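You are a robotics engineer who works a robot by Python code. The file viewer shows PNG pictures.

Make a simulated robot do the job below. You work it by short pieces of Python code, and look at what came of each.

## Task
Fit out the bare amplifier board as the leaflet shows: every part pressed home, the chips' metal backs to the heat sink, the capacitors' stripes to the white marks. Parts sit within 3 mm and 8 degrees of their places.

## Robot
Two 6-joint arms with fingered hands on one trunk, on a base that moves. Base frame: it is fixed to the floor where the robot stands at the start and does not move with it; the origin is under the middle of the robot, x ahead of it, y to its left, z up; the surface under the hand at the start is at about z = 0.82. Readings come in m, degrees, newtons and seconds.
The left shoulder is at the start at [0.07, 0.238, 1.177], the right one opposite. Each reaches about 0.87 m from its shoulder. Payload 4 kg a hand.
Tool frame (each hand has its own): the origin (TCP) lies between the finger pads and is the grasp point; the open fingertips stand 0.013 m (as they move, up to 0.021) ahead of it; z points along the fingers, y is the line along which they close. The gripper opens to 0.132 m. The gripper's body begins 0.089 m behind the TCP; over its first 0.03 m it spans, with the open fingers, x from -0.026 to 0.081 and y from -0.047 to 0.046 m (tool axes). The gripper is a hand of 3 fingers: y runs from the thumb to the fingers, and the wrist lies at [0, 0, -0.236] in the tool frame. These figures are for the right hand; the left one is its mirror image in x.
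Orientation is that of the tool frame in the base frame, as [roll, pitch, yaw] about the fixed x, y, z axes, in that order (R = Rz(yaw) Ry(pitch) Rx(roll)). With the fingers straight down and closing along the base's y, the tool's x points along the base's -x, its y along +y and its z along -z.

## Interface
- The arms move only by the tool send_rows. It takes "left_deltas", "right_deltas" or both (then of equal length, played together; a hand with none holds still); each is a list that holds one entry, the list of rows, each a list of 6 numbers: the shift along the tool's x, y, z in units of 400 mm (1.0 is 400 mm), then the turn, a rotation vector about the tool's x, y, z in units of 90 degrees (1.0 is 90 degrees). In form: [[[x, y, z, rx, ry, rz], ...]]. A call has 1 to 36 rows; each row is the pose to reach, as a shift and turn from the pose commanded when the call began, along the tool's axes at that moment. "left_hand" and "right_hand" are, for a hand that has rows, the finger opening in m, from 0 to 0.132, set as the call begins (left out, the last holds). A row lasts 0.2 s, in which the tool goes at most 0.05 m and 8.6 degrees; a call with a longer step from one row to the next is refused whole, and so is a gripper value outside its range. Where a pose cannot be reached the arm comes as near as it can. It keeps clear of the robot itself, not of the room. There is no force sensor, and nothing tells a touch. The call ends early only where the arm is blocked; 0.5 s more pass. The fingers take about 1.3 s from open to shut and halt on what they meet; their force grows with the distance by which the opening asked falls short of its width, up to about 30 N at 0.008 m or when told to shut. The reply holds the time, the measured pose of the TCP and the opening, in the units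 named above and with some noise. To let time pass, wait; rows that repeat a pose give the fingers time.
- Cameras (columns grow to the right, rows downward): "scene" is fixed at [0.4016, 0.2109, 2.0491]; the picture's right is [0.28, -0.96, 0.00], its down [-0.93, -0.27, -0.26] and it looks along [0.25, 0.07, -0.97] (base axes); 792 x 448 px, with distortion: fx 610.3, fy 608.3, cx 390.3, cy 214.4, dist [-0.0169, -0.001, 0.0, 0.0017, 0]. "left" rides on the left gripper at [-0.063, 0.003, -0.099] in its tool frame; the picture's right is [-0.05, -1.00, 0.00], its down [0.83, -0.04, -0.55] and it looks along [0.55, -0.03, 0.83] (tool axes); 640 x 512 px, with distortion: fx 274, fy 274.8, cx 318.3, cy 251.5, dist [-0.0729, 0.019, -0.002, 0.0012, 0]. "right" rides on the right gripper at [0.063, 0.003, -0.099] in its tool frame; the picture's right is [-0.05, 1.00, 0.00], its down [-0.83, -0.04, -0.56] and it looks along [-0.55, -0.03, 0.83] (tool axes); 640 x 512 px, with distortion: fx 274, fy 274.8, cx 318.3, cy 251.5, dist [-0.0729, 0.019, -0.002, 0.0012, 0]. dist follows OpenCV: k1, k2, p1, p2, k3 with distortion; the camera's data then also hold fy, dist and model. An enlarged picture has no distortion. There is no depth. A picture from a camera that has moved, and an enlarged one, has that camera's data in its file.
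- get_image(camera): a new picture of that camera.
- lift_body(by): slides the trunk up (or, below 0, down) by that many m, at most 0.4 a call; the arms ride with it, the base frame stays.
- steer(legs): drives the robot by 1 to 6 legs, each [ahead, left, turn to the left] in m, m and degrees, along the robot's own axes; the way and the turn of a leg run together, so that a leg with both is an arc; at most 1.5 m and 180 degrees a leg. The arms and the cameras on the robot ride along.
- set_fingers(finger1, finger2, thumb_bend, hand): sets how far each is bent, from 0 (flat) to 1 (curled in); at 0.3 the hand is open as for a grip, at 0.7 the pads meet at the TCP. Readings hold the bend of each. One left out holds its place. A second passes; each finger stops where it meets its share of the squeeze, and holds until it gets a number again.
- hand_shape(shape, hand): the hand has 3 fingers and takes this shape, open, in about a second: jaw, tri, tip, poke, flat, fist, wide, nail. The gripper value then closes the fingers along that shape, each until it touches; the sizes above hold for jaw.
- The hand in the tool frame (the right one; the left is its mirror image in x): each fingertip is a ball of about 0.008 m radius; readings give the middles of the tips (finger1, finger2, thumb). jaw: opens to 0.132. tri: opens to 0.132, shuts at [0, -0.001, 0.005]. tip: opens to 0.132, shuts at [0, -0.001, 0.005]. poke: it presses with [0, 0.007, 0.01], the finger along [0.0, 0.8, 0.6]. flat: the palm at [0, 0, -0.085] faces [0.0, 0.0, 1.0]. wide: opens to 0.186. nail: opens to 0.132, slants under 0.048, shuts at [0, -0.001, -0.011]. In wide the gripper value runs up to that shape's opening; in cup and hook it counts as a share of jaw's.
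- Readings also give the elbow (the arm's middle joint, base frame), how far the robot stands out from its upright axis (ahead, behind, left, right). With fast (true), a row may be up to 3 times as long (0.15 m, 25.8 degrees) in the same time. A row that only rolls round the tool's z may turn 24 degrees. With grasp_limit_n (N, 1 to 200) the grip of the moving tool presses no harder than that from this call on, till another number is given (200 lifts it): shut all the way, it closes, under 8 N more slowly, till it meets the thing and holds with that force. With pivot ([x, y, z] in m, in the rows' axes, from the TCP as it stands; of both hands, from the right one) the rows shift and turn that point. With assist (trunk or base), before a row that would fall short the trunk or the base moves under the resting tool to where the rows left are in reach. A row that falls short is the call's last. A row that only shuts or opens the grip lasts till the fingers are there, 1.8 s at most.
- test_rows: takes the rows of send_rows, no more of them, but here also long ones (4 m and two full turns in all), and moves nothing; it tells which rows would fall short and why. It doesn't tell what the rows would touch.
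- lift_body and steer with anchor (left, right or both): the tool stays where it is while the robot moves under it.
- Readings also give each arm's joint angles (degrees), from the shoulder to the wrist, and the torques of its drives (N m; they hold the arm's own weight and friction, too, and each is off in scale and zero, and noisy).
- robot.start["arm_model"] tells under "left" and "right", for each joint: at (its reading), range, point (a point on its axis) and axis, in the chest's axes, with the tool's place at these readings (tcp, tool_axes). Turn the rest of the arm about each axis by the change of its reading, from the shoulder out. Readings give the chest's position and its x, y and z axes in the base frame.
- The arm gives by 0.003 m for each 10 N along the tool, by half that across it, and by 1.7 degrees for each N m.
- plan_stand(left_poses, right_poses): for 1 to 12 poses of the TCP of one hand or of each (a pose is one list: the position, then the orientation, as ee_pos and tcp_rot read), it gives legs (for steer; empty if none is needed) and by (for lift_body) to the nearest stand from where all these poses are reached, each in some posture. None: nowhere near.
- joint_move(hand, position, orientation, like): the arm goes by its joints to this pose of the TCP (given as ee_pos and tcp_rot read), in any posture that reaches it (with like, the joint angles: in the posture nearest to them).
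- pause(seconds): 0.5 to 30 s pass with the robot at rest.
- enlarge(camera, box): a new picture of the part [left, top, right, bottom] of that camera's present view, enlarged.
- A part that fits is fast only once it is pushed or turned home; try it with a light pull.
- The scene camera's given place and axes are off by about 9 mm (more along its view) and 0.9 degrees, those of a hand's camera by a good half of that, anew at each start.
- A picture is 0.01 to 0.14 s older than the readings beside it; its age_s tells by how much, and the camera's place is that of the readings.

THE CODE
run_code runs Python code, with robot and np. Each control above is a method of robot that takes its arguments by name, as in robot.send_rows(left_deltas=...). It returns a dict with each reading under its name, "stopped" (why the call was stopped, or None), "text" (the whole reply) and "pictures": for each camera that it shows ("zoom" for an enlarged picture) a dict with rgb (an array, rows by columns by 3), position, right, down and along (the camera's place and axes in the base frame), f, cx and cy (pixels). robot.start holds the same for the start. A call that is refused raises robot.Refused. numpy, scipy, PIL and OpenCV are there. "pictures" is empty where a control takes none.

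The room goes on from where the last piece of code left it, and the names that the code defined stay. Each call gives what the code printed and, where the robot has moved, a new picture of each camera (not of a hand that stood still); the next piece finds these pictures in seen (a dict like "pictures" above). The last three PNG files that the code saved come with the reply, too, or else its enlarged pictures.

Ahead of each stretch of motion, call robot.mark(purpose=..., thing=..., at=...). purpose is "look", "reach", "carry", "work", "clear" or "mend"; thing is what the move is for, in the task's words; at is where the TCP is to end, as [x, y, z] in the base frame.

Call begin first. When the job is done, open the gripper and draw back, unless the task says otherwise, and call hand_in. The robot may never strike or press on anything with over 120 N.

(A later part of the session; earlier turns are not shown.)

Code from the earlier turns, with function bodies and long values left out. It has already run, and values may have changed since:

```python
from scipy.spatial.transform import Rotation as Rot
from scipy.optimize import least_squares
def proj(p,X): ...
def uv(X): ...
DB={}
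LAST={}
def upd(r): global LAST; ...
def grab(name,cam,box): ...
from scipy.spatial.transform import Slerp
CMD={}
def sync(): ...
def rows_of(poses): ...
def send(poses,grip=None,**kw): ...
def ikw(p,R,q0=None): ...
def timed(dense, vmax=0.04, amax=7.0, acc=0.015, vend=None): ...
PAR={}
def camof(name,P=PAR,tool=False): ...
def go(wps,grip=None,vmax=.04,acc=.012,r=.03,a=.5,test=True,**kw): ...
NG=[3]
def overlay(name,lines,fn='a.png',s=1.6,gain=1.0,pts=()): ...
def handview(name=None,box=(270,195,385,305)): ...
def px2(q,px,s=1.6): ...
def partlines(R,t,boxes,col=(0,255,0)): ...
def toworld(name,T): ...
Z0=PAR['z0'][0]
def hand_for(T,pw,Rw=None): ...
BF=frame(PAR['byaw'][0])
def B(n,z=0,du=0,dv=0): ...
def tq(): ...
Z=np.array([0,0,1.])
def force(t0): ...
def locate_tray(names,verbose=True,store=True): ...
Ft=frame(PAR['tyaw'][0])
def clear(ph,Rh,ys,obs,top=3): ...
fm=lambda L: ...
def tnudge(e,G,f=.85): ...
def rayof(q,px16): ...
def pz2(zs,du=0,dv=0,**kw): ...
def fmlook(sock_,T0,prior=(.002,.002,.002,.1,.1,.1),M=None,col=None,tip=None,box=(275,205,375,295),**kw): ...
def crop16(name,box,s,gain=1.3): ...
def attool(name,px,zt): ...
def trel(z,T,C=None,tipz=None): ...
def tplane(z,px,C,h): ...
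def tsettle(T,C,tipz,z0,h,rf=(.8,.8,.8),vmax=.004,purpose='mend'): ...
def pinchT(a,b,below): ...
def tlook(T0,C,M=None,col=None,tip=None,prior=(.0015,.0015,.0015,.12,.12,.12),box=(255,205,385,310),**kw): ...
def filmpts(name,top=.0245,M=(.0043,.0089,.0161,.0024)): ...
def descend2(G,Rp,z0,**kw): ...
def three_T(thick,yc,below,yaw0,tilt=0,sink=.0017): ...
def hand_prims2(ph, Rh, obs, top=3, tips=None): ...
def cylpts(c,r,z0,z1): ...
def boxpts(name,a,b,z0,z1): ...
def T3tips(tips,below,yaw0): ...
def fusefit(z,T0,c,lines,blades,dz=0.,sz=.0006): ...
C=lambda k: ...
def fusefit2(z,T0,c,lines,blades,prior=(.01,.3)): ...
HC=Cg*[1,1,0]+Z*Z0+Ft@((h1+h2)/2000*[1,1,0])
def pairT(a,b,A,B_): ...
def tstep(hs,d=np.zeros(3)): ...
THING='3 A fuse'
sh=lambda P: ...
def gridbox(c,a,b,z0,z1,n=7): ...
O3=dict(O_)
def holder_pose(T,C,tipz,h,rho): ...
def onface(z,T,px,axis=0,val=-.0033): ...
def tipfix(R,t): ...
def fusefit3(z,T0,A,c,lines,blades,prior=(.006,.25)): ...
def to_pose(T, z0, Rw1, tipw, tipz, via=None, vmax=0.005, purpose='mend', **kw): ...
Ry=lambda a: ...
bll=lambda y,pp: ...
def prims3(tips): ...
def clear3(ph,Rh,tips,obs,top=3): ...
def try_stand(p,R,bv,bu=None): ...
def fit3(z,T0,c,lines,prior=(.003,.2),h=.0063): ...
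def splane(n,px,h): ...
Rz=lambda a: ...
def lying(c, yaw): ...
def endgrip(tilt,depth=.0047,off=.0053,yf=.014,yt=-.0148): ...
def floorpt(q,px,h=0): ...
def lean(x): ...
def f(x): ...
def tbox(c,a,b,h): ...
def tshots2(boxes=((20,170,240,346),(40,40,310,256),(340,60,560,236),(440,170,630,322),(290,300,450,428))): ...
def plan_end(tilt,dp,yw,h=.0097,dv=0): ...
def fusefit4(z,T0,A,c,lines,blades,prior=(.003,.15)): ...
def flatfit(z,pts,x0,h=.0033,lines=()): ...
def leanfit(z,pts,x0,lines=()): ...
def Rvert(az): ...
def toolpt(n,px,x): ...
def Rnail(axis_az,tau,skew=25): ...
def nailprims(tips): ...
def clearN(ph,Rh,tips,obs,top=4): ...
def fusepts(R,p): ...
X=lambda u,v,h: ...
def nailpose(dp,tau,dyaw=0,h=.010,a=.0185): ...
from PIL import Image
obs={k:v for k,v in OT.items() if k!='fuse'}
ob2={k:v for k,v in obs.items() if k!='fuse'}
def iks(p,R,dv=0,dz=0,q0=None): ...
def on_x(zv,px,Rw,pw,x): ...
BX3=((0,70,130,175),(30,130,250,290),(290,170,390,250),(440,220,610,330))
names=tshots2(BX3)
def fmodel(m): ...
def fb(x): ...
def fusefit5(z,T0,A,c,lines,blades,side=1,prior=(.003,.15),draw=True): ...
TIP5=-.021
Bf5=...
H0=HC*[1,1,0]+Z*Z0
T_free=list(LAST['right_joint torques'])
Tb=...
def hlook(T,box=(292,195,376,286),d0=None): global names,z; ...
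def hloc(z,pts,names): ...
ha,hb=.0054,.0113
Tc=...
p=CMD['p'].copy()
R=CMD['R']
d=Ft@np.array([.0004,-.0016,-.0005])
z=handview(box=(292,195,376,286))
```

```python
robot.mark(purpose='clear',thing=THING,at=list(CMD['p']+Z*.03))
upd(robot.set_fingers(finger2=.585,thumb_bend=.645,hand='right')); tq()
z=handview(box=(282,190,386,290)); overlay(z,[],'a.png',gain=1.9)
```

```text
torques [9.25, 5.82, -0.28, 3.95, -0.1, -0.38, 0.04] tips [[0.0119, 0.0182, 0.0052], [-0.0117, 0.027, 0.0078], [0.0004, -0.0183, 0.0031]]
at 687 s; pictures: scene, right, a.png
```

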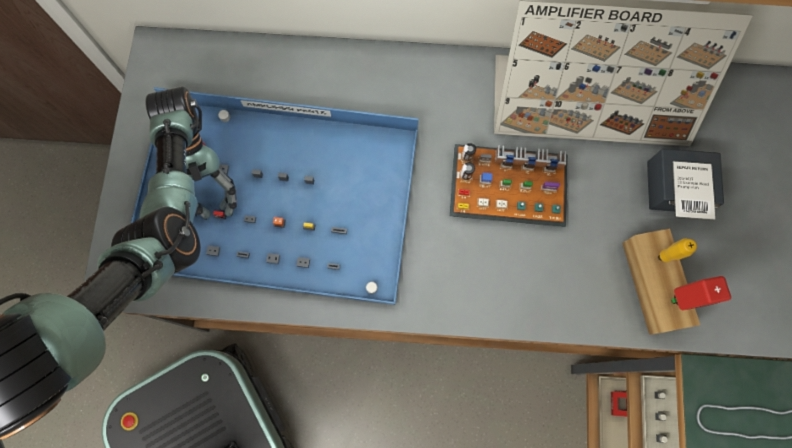

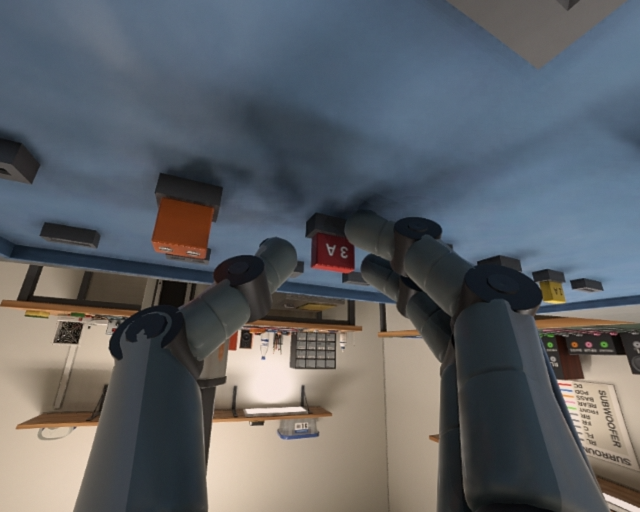

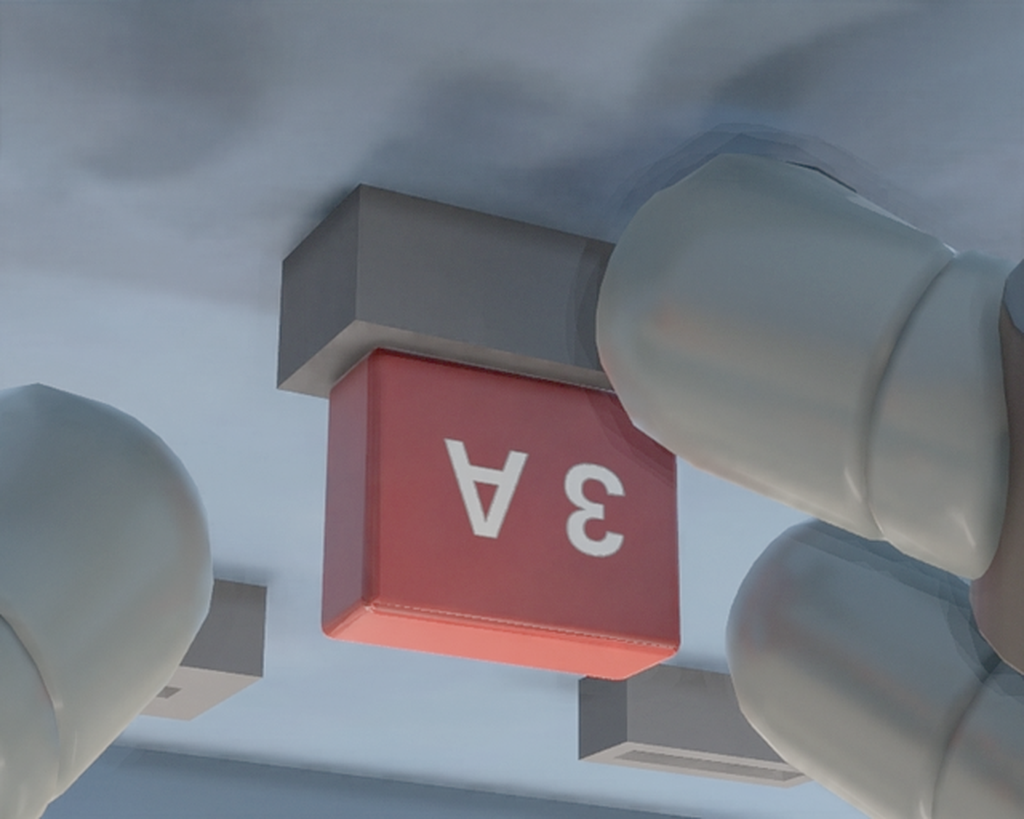

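```python
def Rtb(tilt,F=None):
    F=Ft if F is None else F; s,c=np.sin(np.radians(tilt)),np.cos(np.radians(tilt))
    x=F@[0,-1,0]; zz=F@[s,0,-c]; return np.stack([x,np.cross(zz,x),zz],1)
TOP5=.0222
def pick3(C0,tilt,ft,uf,depth):
    R=Rtb(tilt); return C0*[1,1,0]+Z*Z0+Ft@[uf,0,TOP5-depth]-R@[0,ft[0],ft[1]],R
ob2['fuse']=tbox(HC,.0035,.00945,TOP5)
for tilt in (28,31,34):
    pp,RR=pick3(HC,tilt,(-.0073,-.008),-.0108,.0035)
    for th in (-.033,-.025):
        tp=[[.012,-.0073,-.008],[-.012,-.0073,-.008],[0,th,.003]]
        print(tilt,th,'thumb',(Ft.T@(pp+RR@tp[2]-H0)*1000).round(1),clear3(pp,RR,tp,ob2,4))
    print(ikw(pp,RR,[-30,28,0,106,2,-56,-125])[0])
print(O3.keys())
for ft,th in (((-.002,-.0015),-.0208),((-.0049,-.0051),-.0225),((-.006,-.0068),-.0229),((-.0073,-.008),-.0237)):
    tp=[[.012,*ft],[-.012,*ft],[0,th,.0033]]
    for dep in (.0035,.005):
        T=T3tips(tp,dep,180); ph,Rh=hand_for(T,B('F3',.0225),BF); print(ft,dep,'tilt',round(np.degrees(np.arccos(-Rh[2,2])),1),clear3(ph,Rh,tp,O3,4))
```

```text
28 -0.033 thumb [17.1 -0.  21.1] [(-0.0, 'fuse', 'f2 tip'), (3.7, 'holder', 'f2 tip'), (10.3, 'floor', 'f1 tip'), (11.5, 'capA', 'f2 prox')]
28 -0.025 thumb [10.  -0.  17.3] [(-2.8, 'fuse', 'th tip'), (1.5, 'holder', 'th tip'), (8.3, 'floor', 'th tip'), (11.5, 'capA', 'f2 prox')]
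[ -31.7067   26.2435    0.      105.3946   -0.8156  -54.0991 -124.3174]
31 -0.033 thumb [16.9  0.  22.5] [(-0.0, 'fuse', 'f1 tip'), (3.7, 'holder', 'f2 tip'), (8.8, 'capA', 'f2 prox'), (10.3, 'floor', 'f1 tip')]
31 -0.025 thumb [10.  -0.  18.4] [(-3.0, 'fuse', 'th tip'), (2.5, 'holder', 'th tip'), (8.8, 'capA', 'f2 prox'), (9.3, 'floor', 'th tip')]
[ -32.6017   24.6446    0.      105.1817   -5.6116  -51.4261 -122.4042]
34 -0.033 thumb [16.7 -0.  24. ] [(-0.0, 'fuse', 'f1 tip'), (3.7, 'holder', 'f2 tip'), (6.0, 'capA', 'f2 prox'), (10.3, 'floor', 'f1 tip')]
34 -0.025 thumb [10.  -0.  19.5] [(-3.1, 'fuse', 'th tip'), (3.5, 'holder', 'th tip'), (6.0, 'capA', 'f2 prox'), (10.3, 'floor', 'f1 tip')]
[ -33.3751   23.0125    0.      104.7365  -10.6496  -48.7082 -120.1995]
dict_keys(['sink', 'CP1', 'CP2', 'C1', 'IC1', 'C2', 'IC2', 'C3', 'IC3', 'RL', 'BR', 'FM1', 'FM2', 'K1', 'K2', 'K3', 'TN', 'F1s', 'O1s', 'board', 'table'])
(-0.002, -0.0015) 0.0035 tilt 14.3 [(-1.4, 'CP2', 'th mid'), (9.5, 'F1s', 'f1 tip'), (9.9, 'board', 'th tip'), (12.6, 'O1s', 'f1 tip')]
(-0.002, -0.0015) 0.005 tilt 14.3 [(-2.0, 'CP2', 'th mid'), (8.3, 'F1s', 'f1 tip'), (8.4, 'board', 'th tip'), (11.9, 'O1s', 'f1 tip')]
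(-0.0049, -0.0051) 0.0035 tilt 25.5 [(5.1, 'CP2', 'th mid'), (7.0, 'F1s', 'f1 tip'), (9.9, 'board', 'th tip'), (12.6, 'O1s', 'f1 tip')]
(-0.0049, -0.0051) 0.005 tilt 25.5 [(4.9, 'CP2', 'th mid'), (5.5, 'F1s', 'f1 tip'), (8.4, 'board', 'th tip'), (11.9, 'O1s', 'f1 tip')]
(-0.006, -0.0068) 0.0035 tilt 30.9 [(5.4, 'F1s', 'f1 tip'), (6.8, 'CP2', 'th tip'), (9.9, 'board', 'th tip'), (12.6, 'O1s', 'f1 tip')]
(-0.006, -0.0068) 0.005 tilt 30.9 [(3.9, 'F1s', 'f1 tip'), (6.7, 'CP2', 'th tip'), (8.4, 'board', 'th tip'), (11.9, 'O1s', 'f1 tip')]
(-0.0073, -0.008) 0.0035 tilt 34.6 [(4.1, 'F1s', 'f1 tip'), (6.7, 'CP2', 'th tip'), (9.9, 'board', 'th tip'), (12.6, 'O1s', 'f1 tip')]
(-0.0073, -0.008) 0.005 tilt 34.6 [(2.6, 'F1s', 'f1 tip'), (6.6, 'CP2', 'th tip'), (8.4, 'board', 'th tip'), (11.9, 'O1s', 'f1 tip')]
at 687 s; pictures: none, as the robot has not moved
```

```python
sync()
pg,Rg3=pick3(HC,31,(-.0073,-.008),-.0108,.0033)
hov=pg+Z*.02+Ft@[-.003,0,0]
p=CMD['p'].copy(); R=CMD['R']; tips=LAST['right_fingertips']
Ra=Rvert(70); Rb=Rvert(180)
Ra=Slerp([0,1],Rot.from_matrix([R,Rvert(100)]))(1).as_matrix()
ob2['t1']=obs['t1']
wps=[(p+Z*.022,R),(p*[1,1,0]+Z*.895,Rvert(110)),(hov*[1,1,0]+Z*.888,Rot.from_rotvec(Ft@[0,-.25,0]).as_matrix()@Rvert(200)),(hov,Rg3)]
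# key the turn by angle, not by distance
def keyed(wps,n=40):
    pts=[(CMD['p'],CMD['R'])]+wps; P=np.array([a for a,_ in pts]); Rs=Rot.from_matrix(np.array([b for _,b in pts]))
    k=np.arange(len(pts)); ss=np.linspace(0,len(pts)-1,n*len(wps)+1); sl=Slerp(k,Rs)
    Pd=np.array([np.interp(ss,k,P[:,i]) for i in range(3)]).T; Rd=sl(ss)
    from scipy.ndimage import uniform_filter1d
    m=n//2; pad=lambda A:np.r_[[A[0]]*m,A,[A[-1]]*m]
    Pd=uniform_filter1d(pad(Pd),m,axis=0,mode='nearest'); Q=Rd.as_quat()
    for i in range(1,len(Q)):
        if Q[i]@Q[i-1]<0: Q[i]*=-1
    Q=uniform_filter1d(pad(Q),m,axis=0,mode='nearest')
    return [(a,Rot.from_quat(q).as_matrix()) for a,q in zip(Pd,Q)]
poses=timed(keyed(wps),vmax=.02,acc=.006,amax=8.4); print(len(poses))
q=LAST['right_joint angles']
for pp,RR in poses[::2]:
    q,_=ikw(pp,RR,q); print(q.round(0),round(pp[2],3),clear3(pp,RR,tips,ob2,1),'body z',round(min((pp+RR@[x,y,-.089])[2] for x in (.081,-.026) for y in (.047,-.047))-Z0,3))
print(robot.test_rows(right_deltas=[rows_of(poses)])['text'])
```

```text
34
[  22.   24.    0.   45.   22. -109.   82.] 0.85 [(4.5, 'floor', 'f1 tip')] body z 0.044
[  18.   25.    0.   56.   24. -113.   80.] 0.868 [(11.2, 'fuse', 'f1 tip')] body z 0.066
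[  11.   26.    0.   70.   24. -112.   69.] 0.875 [(17.1, 'fuse', 'f1 tip')] body z 0.083
[   5.   28.    0.   81.   25. -109.   58.] 0.88 [(21.9, 'fuse', 'f1 tip')] body z 0.102
[  -2.   31.    0.   90.   28. -103.   47.] 0.885 [(27.2, 'fuse', 'f1 tip')] body z 0.122
[ -9.  36.   0.  98.  34. -95.  37.] 0.89 [(33.1, 'fuse', 'f1 tip')] body z 0.141
[-14.  40.   0. 102.  37. -88.  24.] 0.893 [(35.2, 'fuse', 'th tip')] body z 0.152
[-17.  41.   0. 105.  36. -84.  10.] 0.894 [(35.2, 'fuse', 'th tip')] body z 0.153
[-19.  40.   0. 107.  32. -83.  -5.] 0.892 [(34.1, 'fuse', 'th tip')] body z 0.147
[-22.  40.   0. 110.  29. -80. -19.] 0.891 [(32.2, 'fuse', 'f1 tip')] body z 0.142
[-25.  40.   0. 112.  26. -77. -34.] 0.89 [(31.8, 'fuse', 'f1 tip')] body z 0.136
[-28.  40.   0. 113.  23. -73. -48.] 0.887 [(30.8, 'fuse', 'f2 tip')] body z 0.127
[-29.  38.   0. 113.  18. -71. -64.] 0.882 [(26.9, 'fuse', 'f2 tip')] body z 0.116
[-30.  34.   0. 113.  11. -69. -81.] 0.875 [(21.2, 'fuse', 'th tip')] body z 0.103
[-32.  30.   0. 112.   4. -65. -96.] 0.867 [(14.9, 'fuse', 'th tip')] body z 0.092
[ -33.   28.    0.  111.   -2.  -59. -111.] 0.858 [(6.6, 'floor', 'f2 tip')] body z 0.084
[ -34.   27.    0.  110.   -4.  -55. -120.] 0.854 [(0.4, 'floor', 'f2 tip')] body z 0.081
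right hand would fall short: row 26, 27, 28, 29, 30, 31, 32, 33, 34 (row 26: joint 5 at its end (1 is at the shoulder); short by 0.001 m and 236.0 degrees; another posture of the arm reaches the last pose; with assist the robot looks for a place from which the rows are in reach)
right fingertips at the last pose, as now bent (base frame): [[0.583, 0.631, 0.838], [0.574, 0.654, 0.832], [0.611, 0.648, 0.859]]
at 687 s; pictures: scene
```

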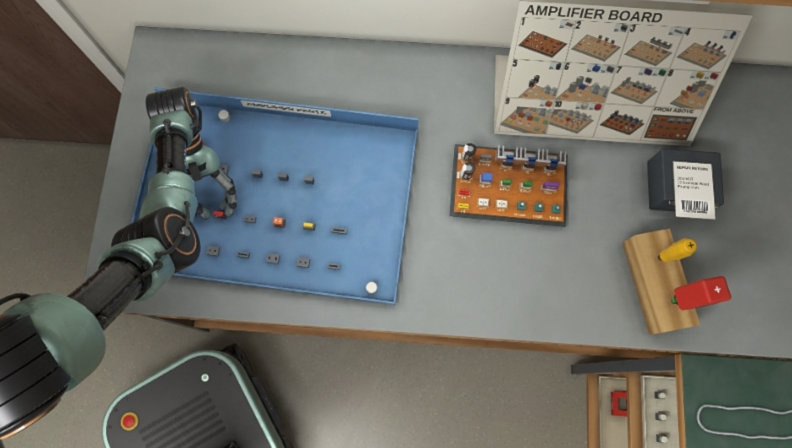

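```python
robot.mark(purpose='reach',thing=THING,at=list(pg))
poses=timed(keyed([(p+Z*.018,Slerp([0,1],Rot.from_matrix([R,Rvert(125)]))(.06).as_matrix()),(p*[1,1,0]+Z*.89,Rvert(125))]),vmax=.02,acc=.006,amax=8.2)
print(len(poses),[clear3(pp,RR,tips,ob2,1)[0][0] for pp,RR in poses])
tt=robot.test_rows(right_deltas=[rows_of(poses)])['text']; print(tt)
assert 'short' not in tt
send(poses,grasp_limit_n=13)
upd(robot.set_fingers(finger1=.80,finger2=.80,thumb_bend=.56,hand='right')); print(LAST['right_bend']); tq()
tipsP=[[.012,-.0073,-.008],[-.012,-.0073,-.008],[0,-.034,.003]]
poses=timed(keyed([(hov*[1,1,0]+Z*.882,Rot.from_rotvec(Ft@[0,-.3,0]).as_matrix()@Rvert(205)),(hov,Rg3)]),vmax=.02,acc=.006,amax=8.2)
print(len(poses),[clear3(pp,RR,tipsP,ob2,1)[0][0] for pp,RR in poses])
tt=robot.test_rows(right_deltas=[rows_of(poses)])['text']; print(tt)
assert 'short' not in tt and min(clear3(pp,RR,tipsP,ob2,1)[0][0] for pp,RR in poses)>5
send(poses); tq()
```

```text
16 [4.4, 8.9, 10.7, 12.7, 14.5, 16.1, 17.6, 19.3, 21.3, 23.6, 26.0, 28.5, 29.8, 30.7, 31.2, 31.3]
every row is in reach
right fingertips at the last pose, as now bent (base frame): [[0.62, 0.679, 0.884], [0.643, 0.668, 0.881], [0.602, 0.644, 0.886]]
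t 690.7 tcp uvz [0.7325 0.5227 0.8892] rot [179.9, 0.1, 135.2] w 0.0253 | base uv [0.2017 0.6711] phi 36.2 chest z 1.4231 | q [-16.2, 42.4, 0.0, 101.9, 40.6, -82.6, 10.2]
   err uvz mm [ 1.3 -1.9 -0.8] rot [-0.03 -0.14  0.28]
[0.79, 0.75, 0.56]
   torques [3.56, 7.64, -0.31, 4.09, -0.04, -0.11, 0.05] tips [[0.0112, -0.0064, -0.0085], [-0.0117, 0.0013, -0.0036], [-0.0005, -0.0323, 0.0039]]
22 [34.8, 34.4, 33.9, 33.6, 33.5, 33.5, 33.6, 33.7, 33.7, 33.6, 33.1, 32.1, 30.4, 28.2, 25.8, 23.5, 21.4, 18.2, 15.0, 12.8, 11.7, 11.3]
every row is in reach
right fingertips at the last pose, as now bent (base frame): [[0.598, 0.634, 0.863], [0.59, 0.657, 0.856], [0.624, 0.65, 0.865]]
t 696.8 tcp uvz [0.7088 0.5153 0.8526] rot [-149.4, 0.2, -80.0] w 0.0045 | base uv [0.2017 0.6711] phi 36.2 chest z 1.4231 | q [-34.7, 27.4, 0.0, 109.7, -3.9, -54.1, -120.7]
   err uvz mm [ 0.  -1.8 -0.3] rot [0.21 0.4  0.08]
   torques [-0.41, 3.92, -0.25, 4.93, -0.49, 0.11, 0.06] tips [[0.0122, -0.0074, -0.0079], [-0.012, -0.0086, -0.0085], [0.0008, -0.0229, -0.003]]
at 697 s; pictures: scene, right
```

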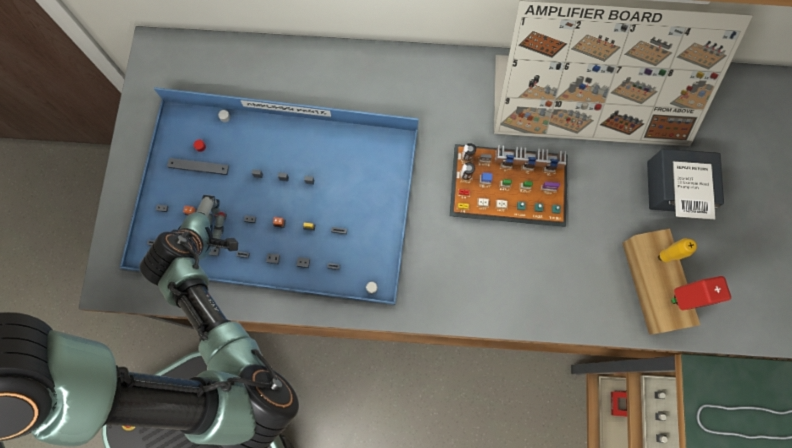

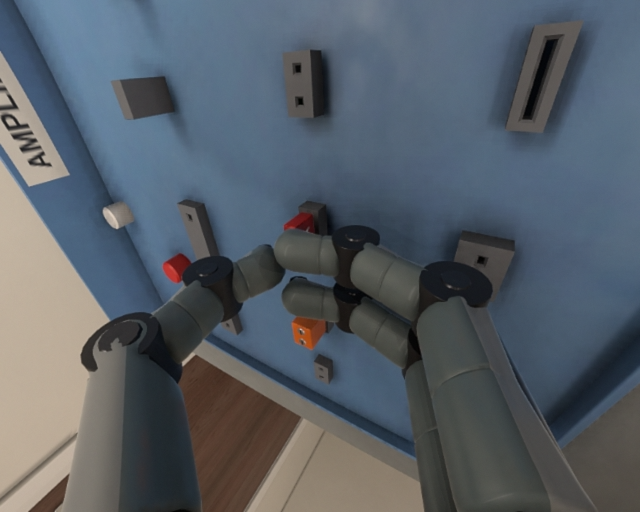

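```python
print(LAST['right_shape'],LAST['right_bend'],LAST['right_fingertips'],LAST['stopped'])
print([l for l in LAST['text'].split('\n') if not l.startswith(('left','right','chest'))])
BX4=((260,30,350,130),(490,10,600,145),(90,60,200,140),(160,185,350,270),(440,215,530,300),(280,305,350,395))
names=tshots2(BX4); t,R=locate_tray(names); print((Ft.T@(t-hov)*1000).round(1))
z='r%d_y'%NG[0]; grab(z,'right',[200,185,380,329]); overlay(z,partlines(Ft,H0+Z*TOP5,Bf5[:1],(255,0,255)),'a.png',gain=1.5)
```

```text
fingers [0.8, 0.8, 0.57] [[0.0122, -0.0074, -0.0079], [-0.012, -0.0086, -0.0085], [0.0008, -0.0229, -0.003]] None
['clock: 696.8', 'trunk travel left (down, up): [-0.87, 0.07]', 'robot x, y, heading: [0.0663, 0.6976, 47.5]', 'stands out: [0.361, 0.266, 0.596, 0.456]']
   tray: n 65 rms mm 0.13 d [-1.   2.3 -0.9] [-0.04 -0.01 -0.05] sd [0.08 0.08 0.11] tcp [707.8 517.6 851.7]
[-0.9  0.5 -1.2]
at 697 s; pictures: a.png
```

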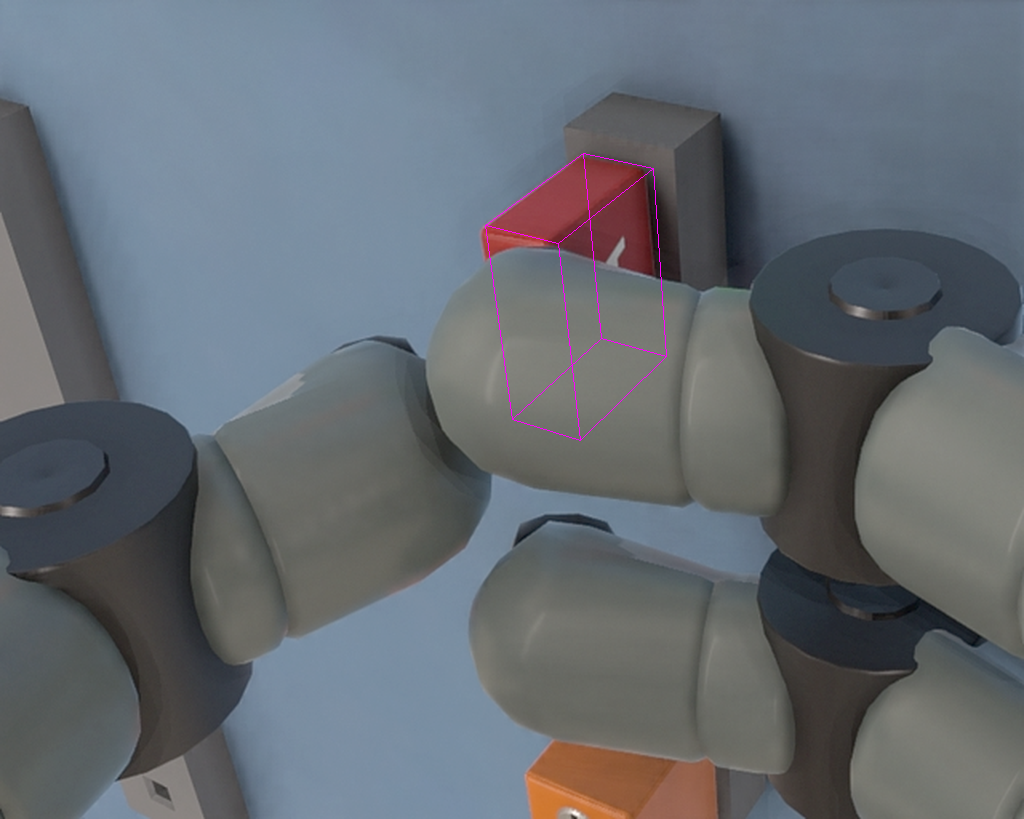

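```python
upd(robot.set_fingers(thumb_bend=.56,hand='right')); print(LAST['clock'],LAST['right_bend']); tq()
```

```text
697.7 [0.8, 0.8, 0.57]
   torques [-0.97, 4.39, -0.39, 4.85, -0.41, 0.13, 0.04] tips [[0.0122, -0.0074, -0.0079], [-0.012, -0.0086, -0.0085], [0.0008, -0.0229, -0.003]]
at 698 s; pictures: scene
```

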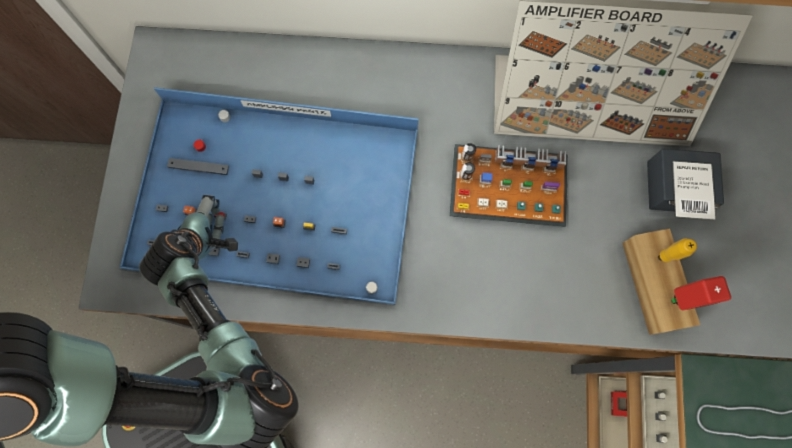

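```python
upd(robot.set_fingers(thumb_bend=.50,hand='right')); print(LAST['clock'],LAST['right_bend']); tq()
```

```text
698.6 [0.8, 0.8, 0.46]
   torques [-0.88, 4.29, -0.35, 4.99, -0.4, 0.13, 0.02] tips [[0.0122, -0.0074, -0.0079], [-0.012, -0.0086, -0.0085], [-0.0001, -0.0319, -0.001]]
at 699 s; pictures: scene, right
```

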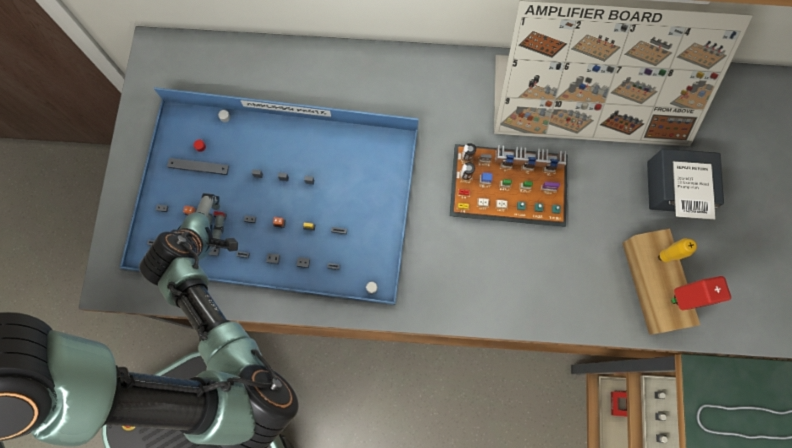

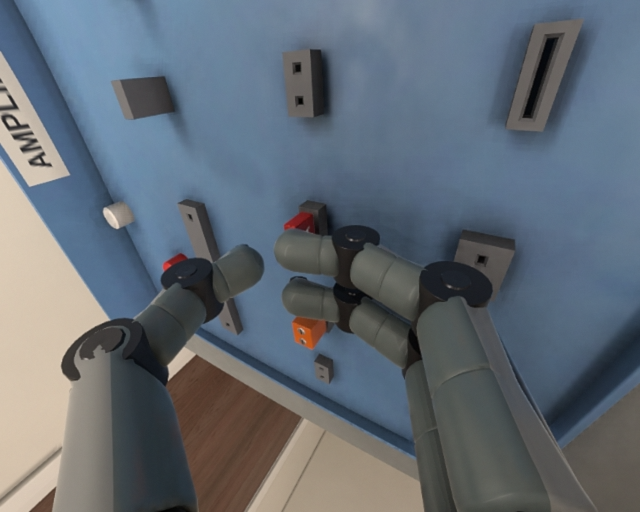

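```python
d=(pg+Z*.009+Ft@[-.002,0,0])-t; Rn=Rg3@R.T@CMD['R']; p=CMD['p'].copy()
go([(p+d,Rn)],vmax=.004,acc=.002,a=0,test=False); print(LAST['right_bend']); tq()
```

```text
t 700.0 tcp uvz [0.7107 0.5152 0.844 ] rot [-148.7, -0.3, -80.1] w 0.0123 | base uv [0.2017 0.6711] phi 36.2 chest z 1.4239 | q [-33.9, 25.8, 0.0, 107.7, -5.6, -52.8, -121.4]
   err uvz mm [ 0.  -1.3  0.9] rot [-0.14  0.09  0.02]
[0.8, 0.8, 0.46]
   torques [-0.76, 4.01, -0.29, 5.19, -0.51, 0.08, 0.0] tips [[0.0122, -0.0074, -0.0079], [-0.012, -0.0086, -0.0085], [-0.0001, -0.0319, -0.001]]
at 700 s; pictures: scene, right
```

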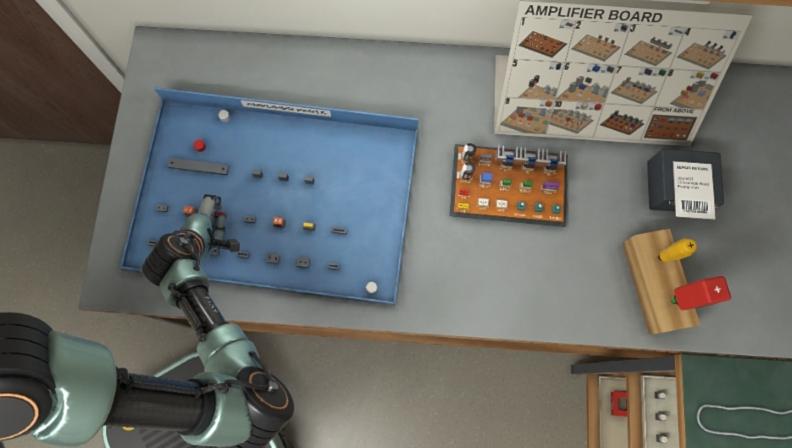

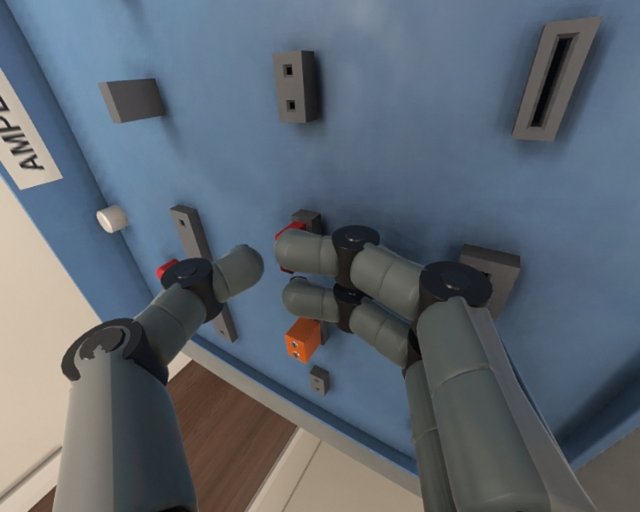

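```python
ks=[k for k in DB if k.startswith('r2') and k.split('_')[0][1:].isdigit() and 268<=int(k.split('_')[0][1:])<=288 and k.endswith('_a')]
print([(k,DB[k]['rot'].round(0).tolist()) for k in ks])
from PIL import ImageDraw
ims=[]
for k in ks:
    im=Image.fromarray(DB[k]['rgb']).resize((320,256)); ImageDraw.Draw(im).text((3,3),k,fill=(255,255,0)); ims.append(np.array(im))
while len(ims)%5: ims.append(np.zeros_like(ims[0]))
Image.fromarray(np.vstack([np.hstack(ims[i:i+5]) for i in range(0,len(ims),5)])).save('a.png')
```

```text
[('r268_a', [-156.0, -0.0, -80.0]), ('r269_a', [-156.0, 0.0, -80.0]), ('r270_a', [-156.0, 0.0, -80.0]), ('r271_a', [-156.0, 0.0, -80.0]), ('r272_a', [-155.0, 0.0, -80.0]), ('r273_a', [-155.0, 0.0, -80.0]), ('r274_a', [-154.0, 0.0, -80.0]), ('r275_a', [-154.0, 0.0, -80.0]), ('r276_a', [-154.0, 0.0, -80.0]), ('r277_a', [-154.0, 0.0, -80.0]), ('r278_a', [-154.0, 0.0, -80.0]), ('r279_a', [149.0, -48.0, 24.0]), ('r280_a', [149.0, -48.0, 24.0]), ('r281_a', [149.0, -48.0, 24.0]), ('r282_a', [149.0, -48.0, 25.0]), ('r283_a', [149.0, -48.0, 25.0]), ('r284_a', [149.0, -48.0, 23.0]), ('r285_a', [149.0, -48.0, 23.0]), ('r286_a', [149.0, -48.0, 23.0]), ('r287_a', [180.0, -0.0, -2.0]), ('r288_a', [170.0, -20.0, 27.0])]
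at 700 s; pictures: a.png
```

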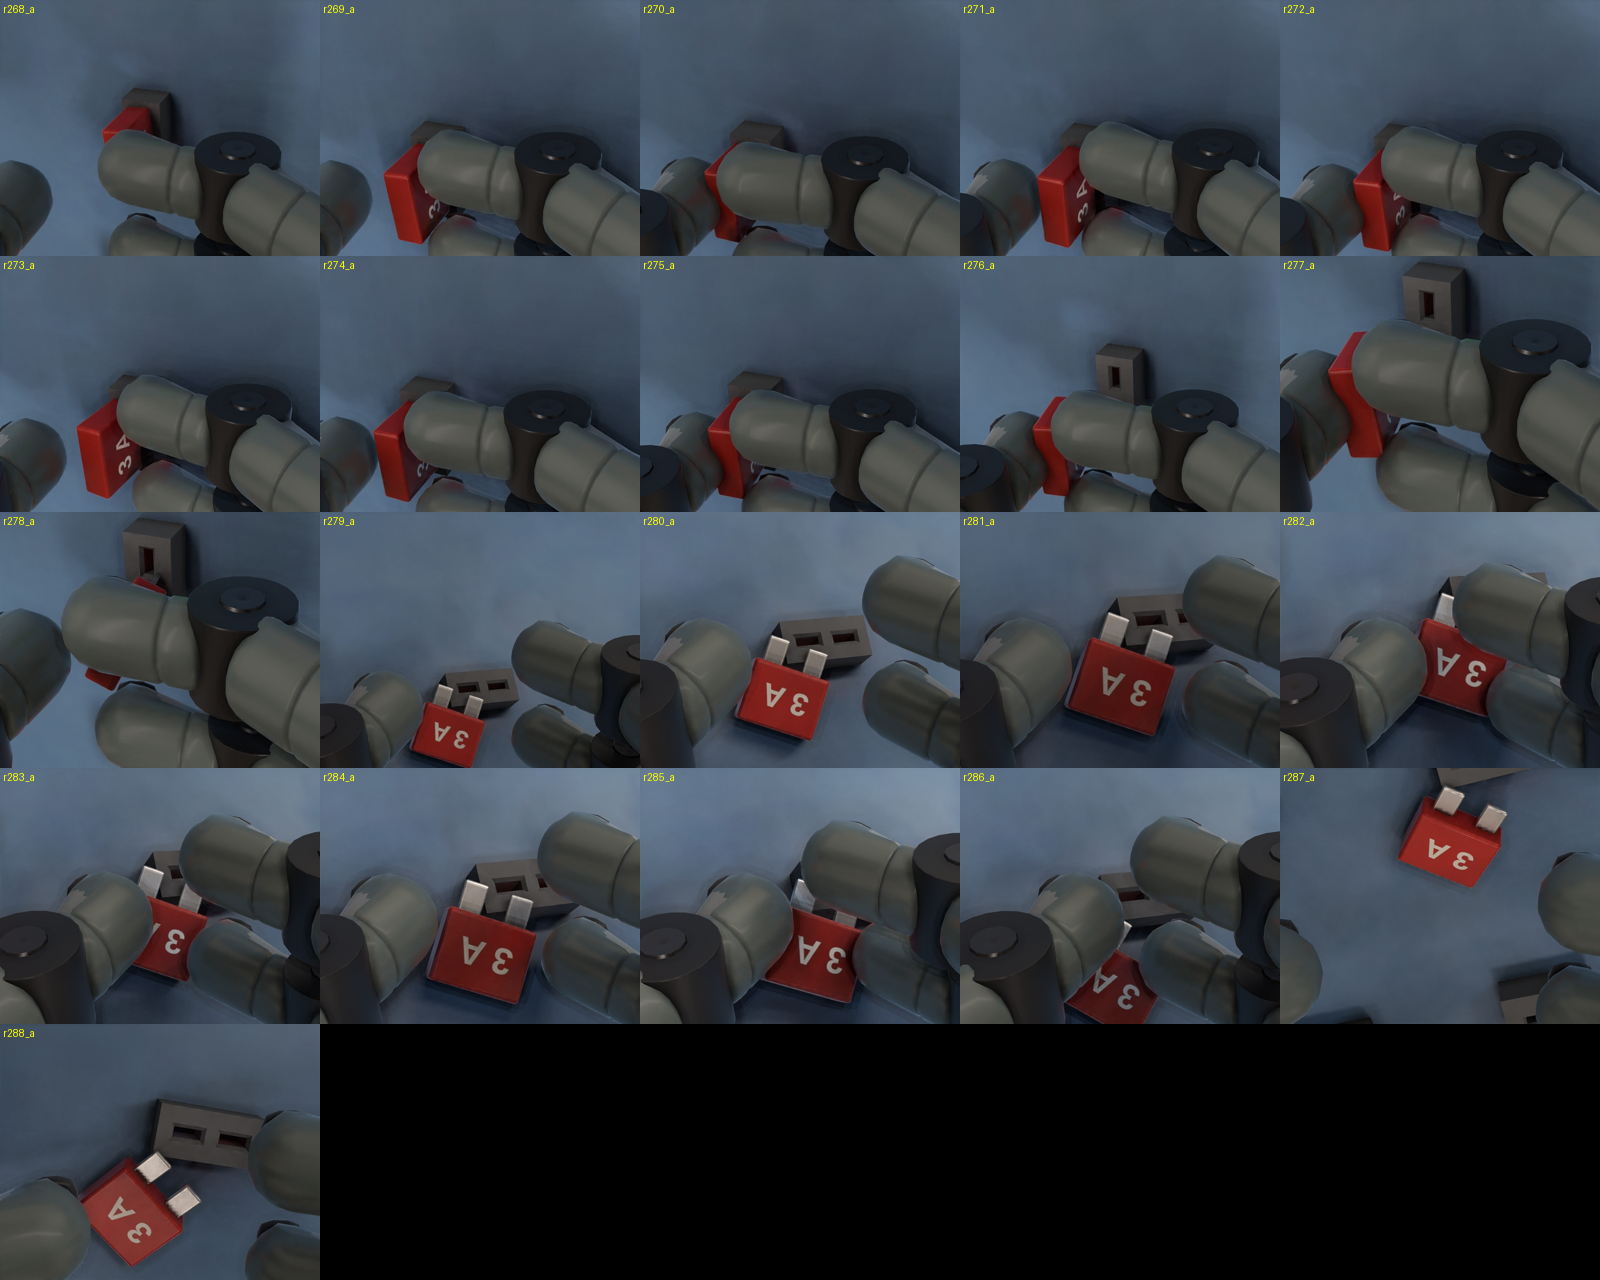

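```python
upd(robot.set_fingers(finger1=.79,finger2=.79,thumb_bend=.55,hand='right')); print(LAST['clock'],LAST['right_bend']); tq()
```

```text
701.0 [0.79, 0.79, 0.56]
   torques [-0.6, 4.73, -0.17, 4.9, -0.37, 0.22, 0.05] tips [[0.0121, -0.0073, -0.0075], [-0.0119, -0.0071, -0.0069], [-0.0007, -0.0245, -0.002]]
at 701 s; pictures: scene, right
```

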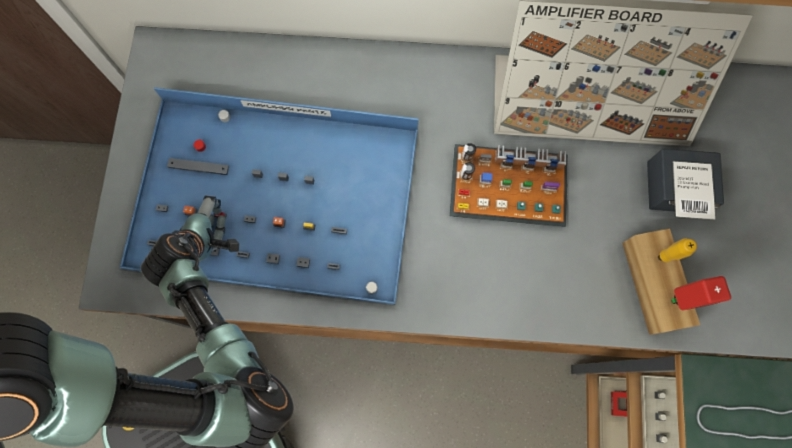

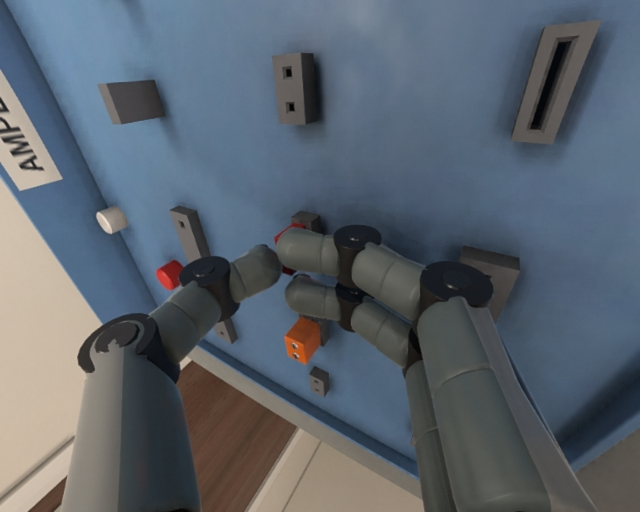

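```python
p=CMD['p'].copy(); R=CMD['R']; up=p*[1,1,0]+Z*.893
print(clear(up,R,(.074,.074,-.075),ob2,3))
robot.mark(purpose='mend',thing=THING,at=list(up))
go([(up,R)],vmax=.02,acc=.006,a=0,test=False)
upd(robot.hand_shape(shape='jaw',hand='right')); print(LAST['right_bend']); tq()
upd(robot.set_fingers(finger1=.795,finger2=.795,thumb_bend=.56,hand='right')); print(LAST['clock'],LAST['right_bend']); tq()
```

```text
[(np.float64(8.0), 'capA', 'f2 nail'), (np.float64(15.8), 'floor', 'f2 nail'), (np.float64(33.5), 'bridge', 'f2 tip')]
t 702.5 tcp uvz [0.7101 0.5136 0.8926] rot [-148.8, -0.3, -80.1] w 0.0059 | base uv [0.2017 0.6711] phi 36.2 chest z 1.4239 | q [-37.5, 33.5, 0.0, 117.5, -1.9, -59.8, -116.4]
   err uvz mm [-0.6 -2.9 -0.4] rot [-0.14  0.19  0.02]
[0.31, 0.32, 0.33]
   torques [-1.1, 4.53, -0.39, 4.95, -0.39, 0.09, 0.04] tips [[0.0121, 0.0704, 0.0063], [-0.0116, 0.0711, 0.0066], [-0.0001, -0.0723, 0.0058]]
704.8 [0.49, 0.49, 0.34]
   torques [-0.99, 4.83, -0.42, 4.99, -0.43, 0.1, 0.05] tips [[0.0119, 0.0406, 0.0107], [-0.0121, 0.0406, 0.011], [-0.0003, -0.0582, 0.0097]]
at 705 s; pictures: scene, right
```

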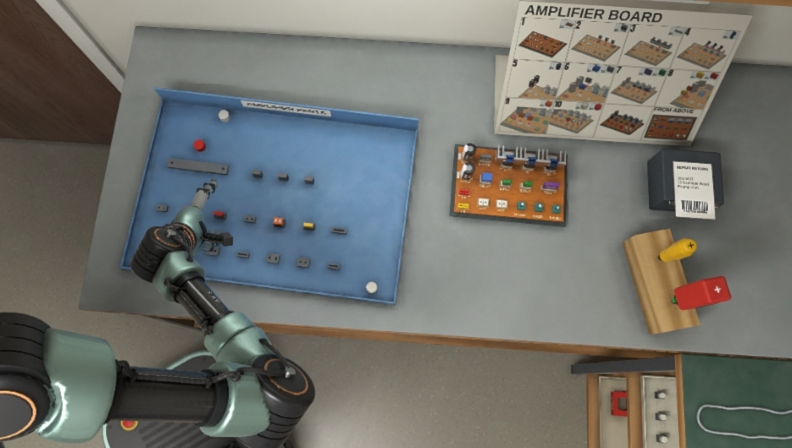

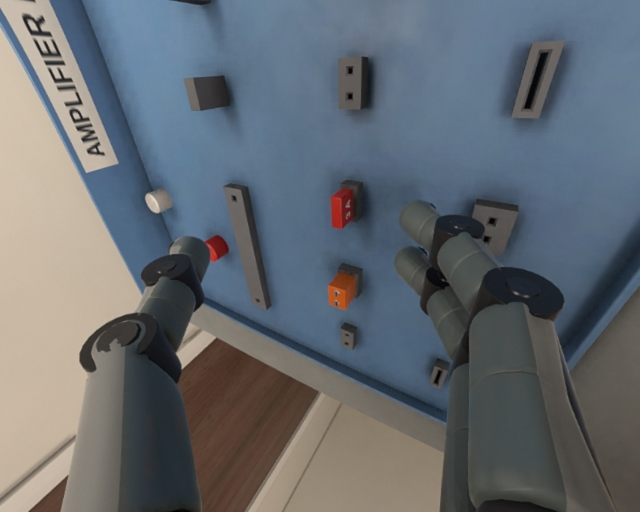

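```python
robot.mark(purpose='reach',thing=THING,at=list(pg))
tgt=p+Z*.009
send([(up+(tgt-up)*s_,R) for s_ in (.01,.03,.07,.12,.2,.3,.42,.55,.68,.8,.9,.97,1)]); print(LAST['right_bend']); tq()
```

```text
t 707.9 tcp uvz [0.7103 0.5151 0.8528] rot [-148.8, -0.3, -80.0] w 0.0142 | base uv [0.2017 0.6711] phi 36.2 chest z 1.4239 | q [-34.5, 27.0, 0.0, 109.5, -4.9, -54.2, -120.7]
   err uvz mm [-0.4 -1.4  0.7] rot [-0.14  0.19  0.12]
[0.79, 0.79, 0.56]
   torques [-0.42, 3.86, -0.27, 4.83, -0.41, 0.16, 0.0] tips [[0.0124, -0.0075, -0.0069], [-0.0114, -0.0064, -0.0061], [0.0004, -0.0311, 0.0045]]
at 708 s; pictures: scene, right
```

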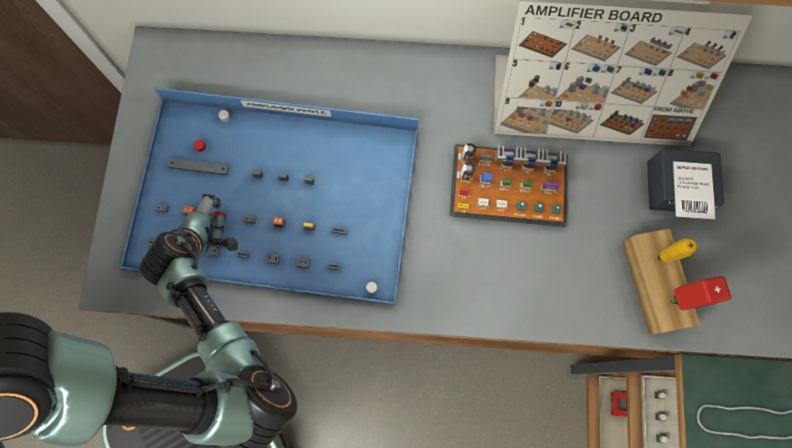

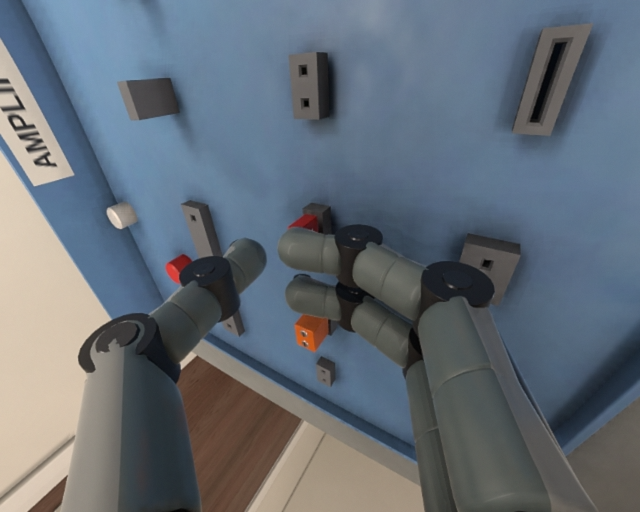

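```python
names=tshots2(BX4); t,R=locate_tray(names)
FT=(-.007,-.0066)
pg,Rg3=pick3(HC,30,FT,-.0106,.0036)
d=pg-t; Rn=Rg3@R.T@CMD['R']; p=CMD['p'].copy(); print((Ft.T@d*1000).round(1))
dd=Ft.T@d
go([(p+Ft@[dd[0]-.0022,dd[1],dd[2]*.3],Rn),(p+Ft@[dd[0]-.0022,dd[1],dd[2]*.92],Rn),(p+d,Rn)],vmax=.005,acc=.002,a=0,r=.002,test=False); print(LAST['right_bend']); tq()
def glook(T=None,box=(235,195,355,300)):
    global names,z
    prev=PAR['d'+names[0].split('_')[0]].copy(); names=tshots2(BX4); PAR['d'+names[0].split('_')[0]]=prev; t,R=locate_tray(names)
    print('   tips rel holder',[(Ft.T@(t+R@np.array(x)-H0)*1000).round(1).tolist() for x in LAST['right_fingertips']])
    z='r%d_y'%NG[0]; grab(z,'right',list(box)); L=partlines(Ft,H0+Z*TOP5,Bf5[:1],(255,0,255))
    if T is not None: L+=partlines(*toworld(z,T),Bf5)
    overlay(z,L,'a.png',gain=1.7); return t,R
t,R=glook()
```

```text
tray: n 69 rms mm 0.13 d [-0.7  1.8 -0.9] [-0.02 -0.01 -0.1 ] sd [0.08 0.08 0.11] tcp [709.6 516.9 851.9]
[  1.8   0.1 -17.9]
t 709.8 tcp uvz [0.712  0.5165 0.8337] rot [-149.8, -0.1, -80.2] w 0.0101 | base uv [0.2016 0.6711] phi 36.2 chest z 1.4239 | q [-32.6, 25.6, 0.0, 105.4, -3.9, -52.0, -122.7]
   err uvz mm [-0.5 -0.1 -0.5] rot [-0.26 -0.02 -0.09]
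[0.78, 0.79, 0.55]
   torques [0.22, 4.8, -0.39, 5.19, -0.72, 0.31, 0.04] tips [[0.0122, -0.0059, -0.0069], [-0.0117, -0.0059, -0.0077], [0.0, -0.0275, -0.0004]]
   tray: n 57 rms mm 0.12 d [-0.9  0.8 -0. ] [ 0.12 -0.02  0.12] sd [0.06 0.11 0.1 ] tcp [711.1 517.3 833.7]
   tips rel holder [[-12.0, -11.9, 18.0], [-12.4, 12.0, 18.7], [9.9, 0.3, 23.2]]
at 710 s; pictures: scene, right, a.png
```

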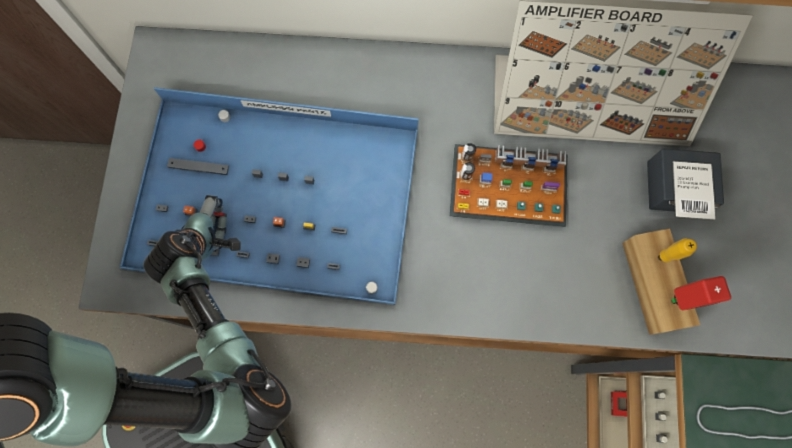

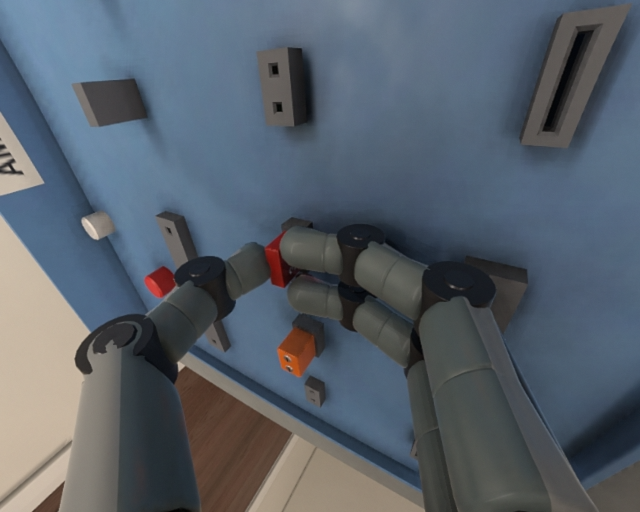

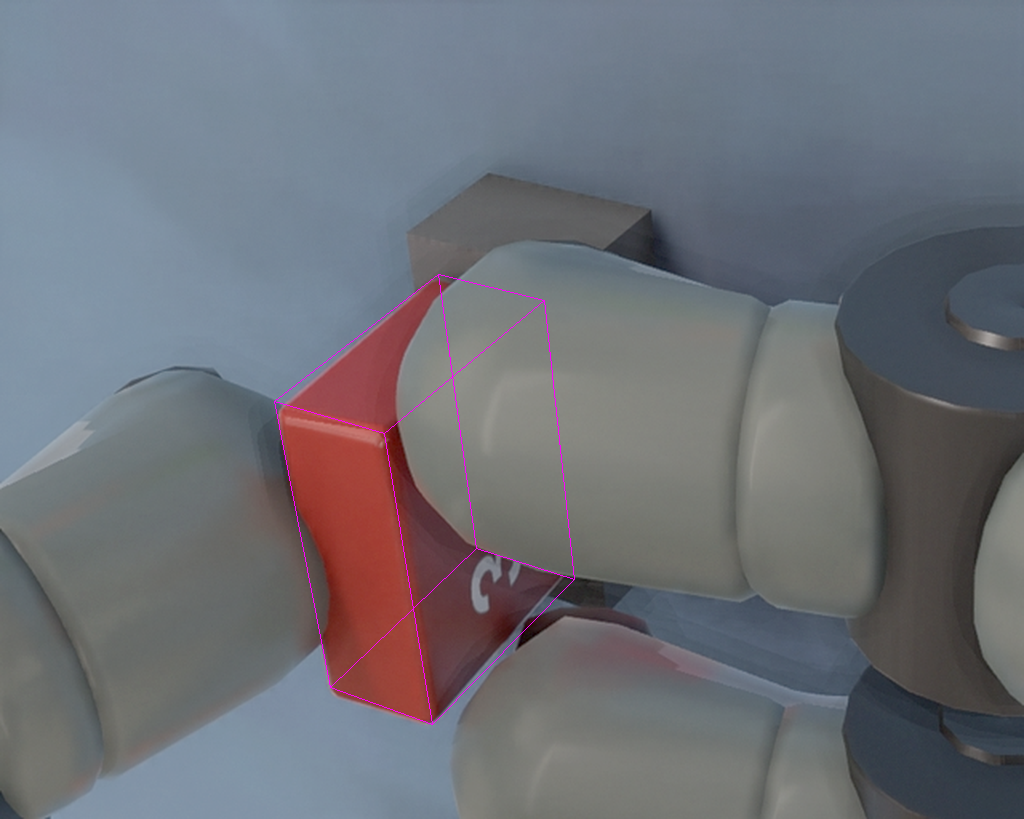

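```python
upd(robot.set_fingers(finger1=.777,finger2=.777,thumb_bend=.55,hand='right')); print(LAST['clock'],LAST['right_bend']); tq()
t,R=glook()
```

```text
711.1 [0.78, 0.78, 0.57]
   torques [-0.77, 4.1, -0.41, 5.36, -0.58, 0.18, 0.08] tips [[0.0119, -0.0055, -0.0054], [-0.0121, -0.0055, -0.0047], [-0.0005, -0.0278, 0.0035]]
   tray: n 60 rms mm 0.12 d [-1.3  0.5 -0.4] [ 0.11 -0.03  0.13] sd [0.06 0.11 0.09] tcp [711.9 517.3 833.5]
   tips rel holder [[-10.8, -11.6, 16.3], [-10.5, 12.4, 15.7], [12.9, 0.8, 19.8]]
at 711 s; pictures: scene, a.png
```

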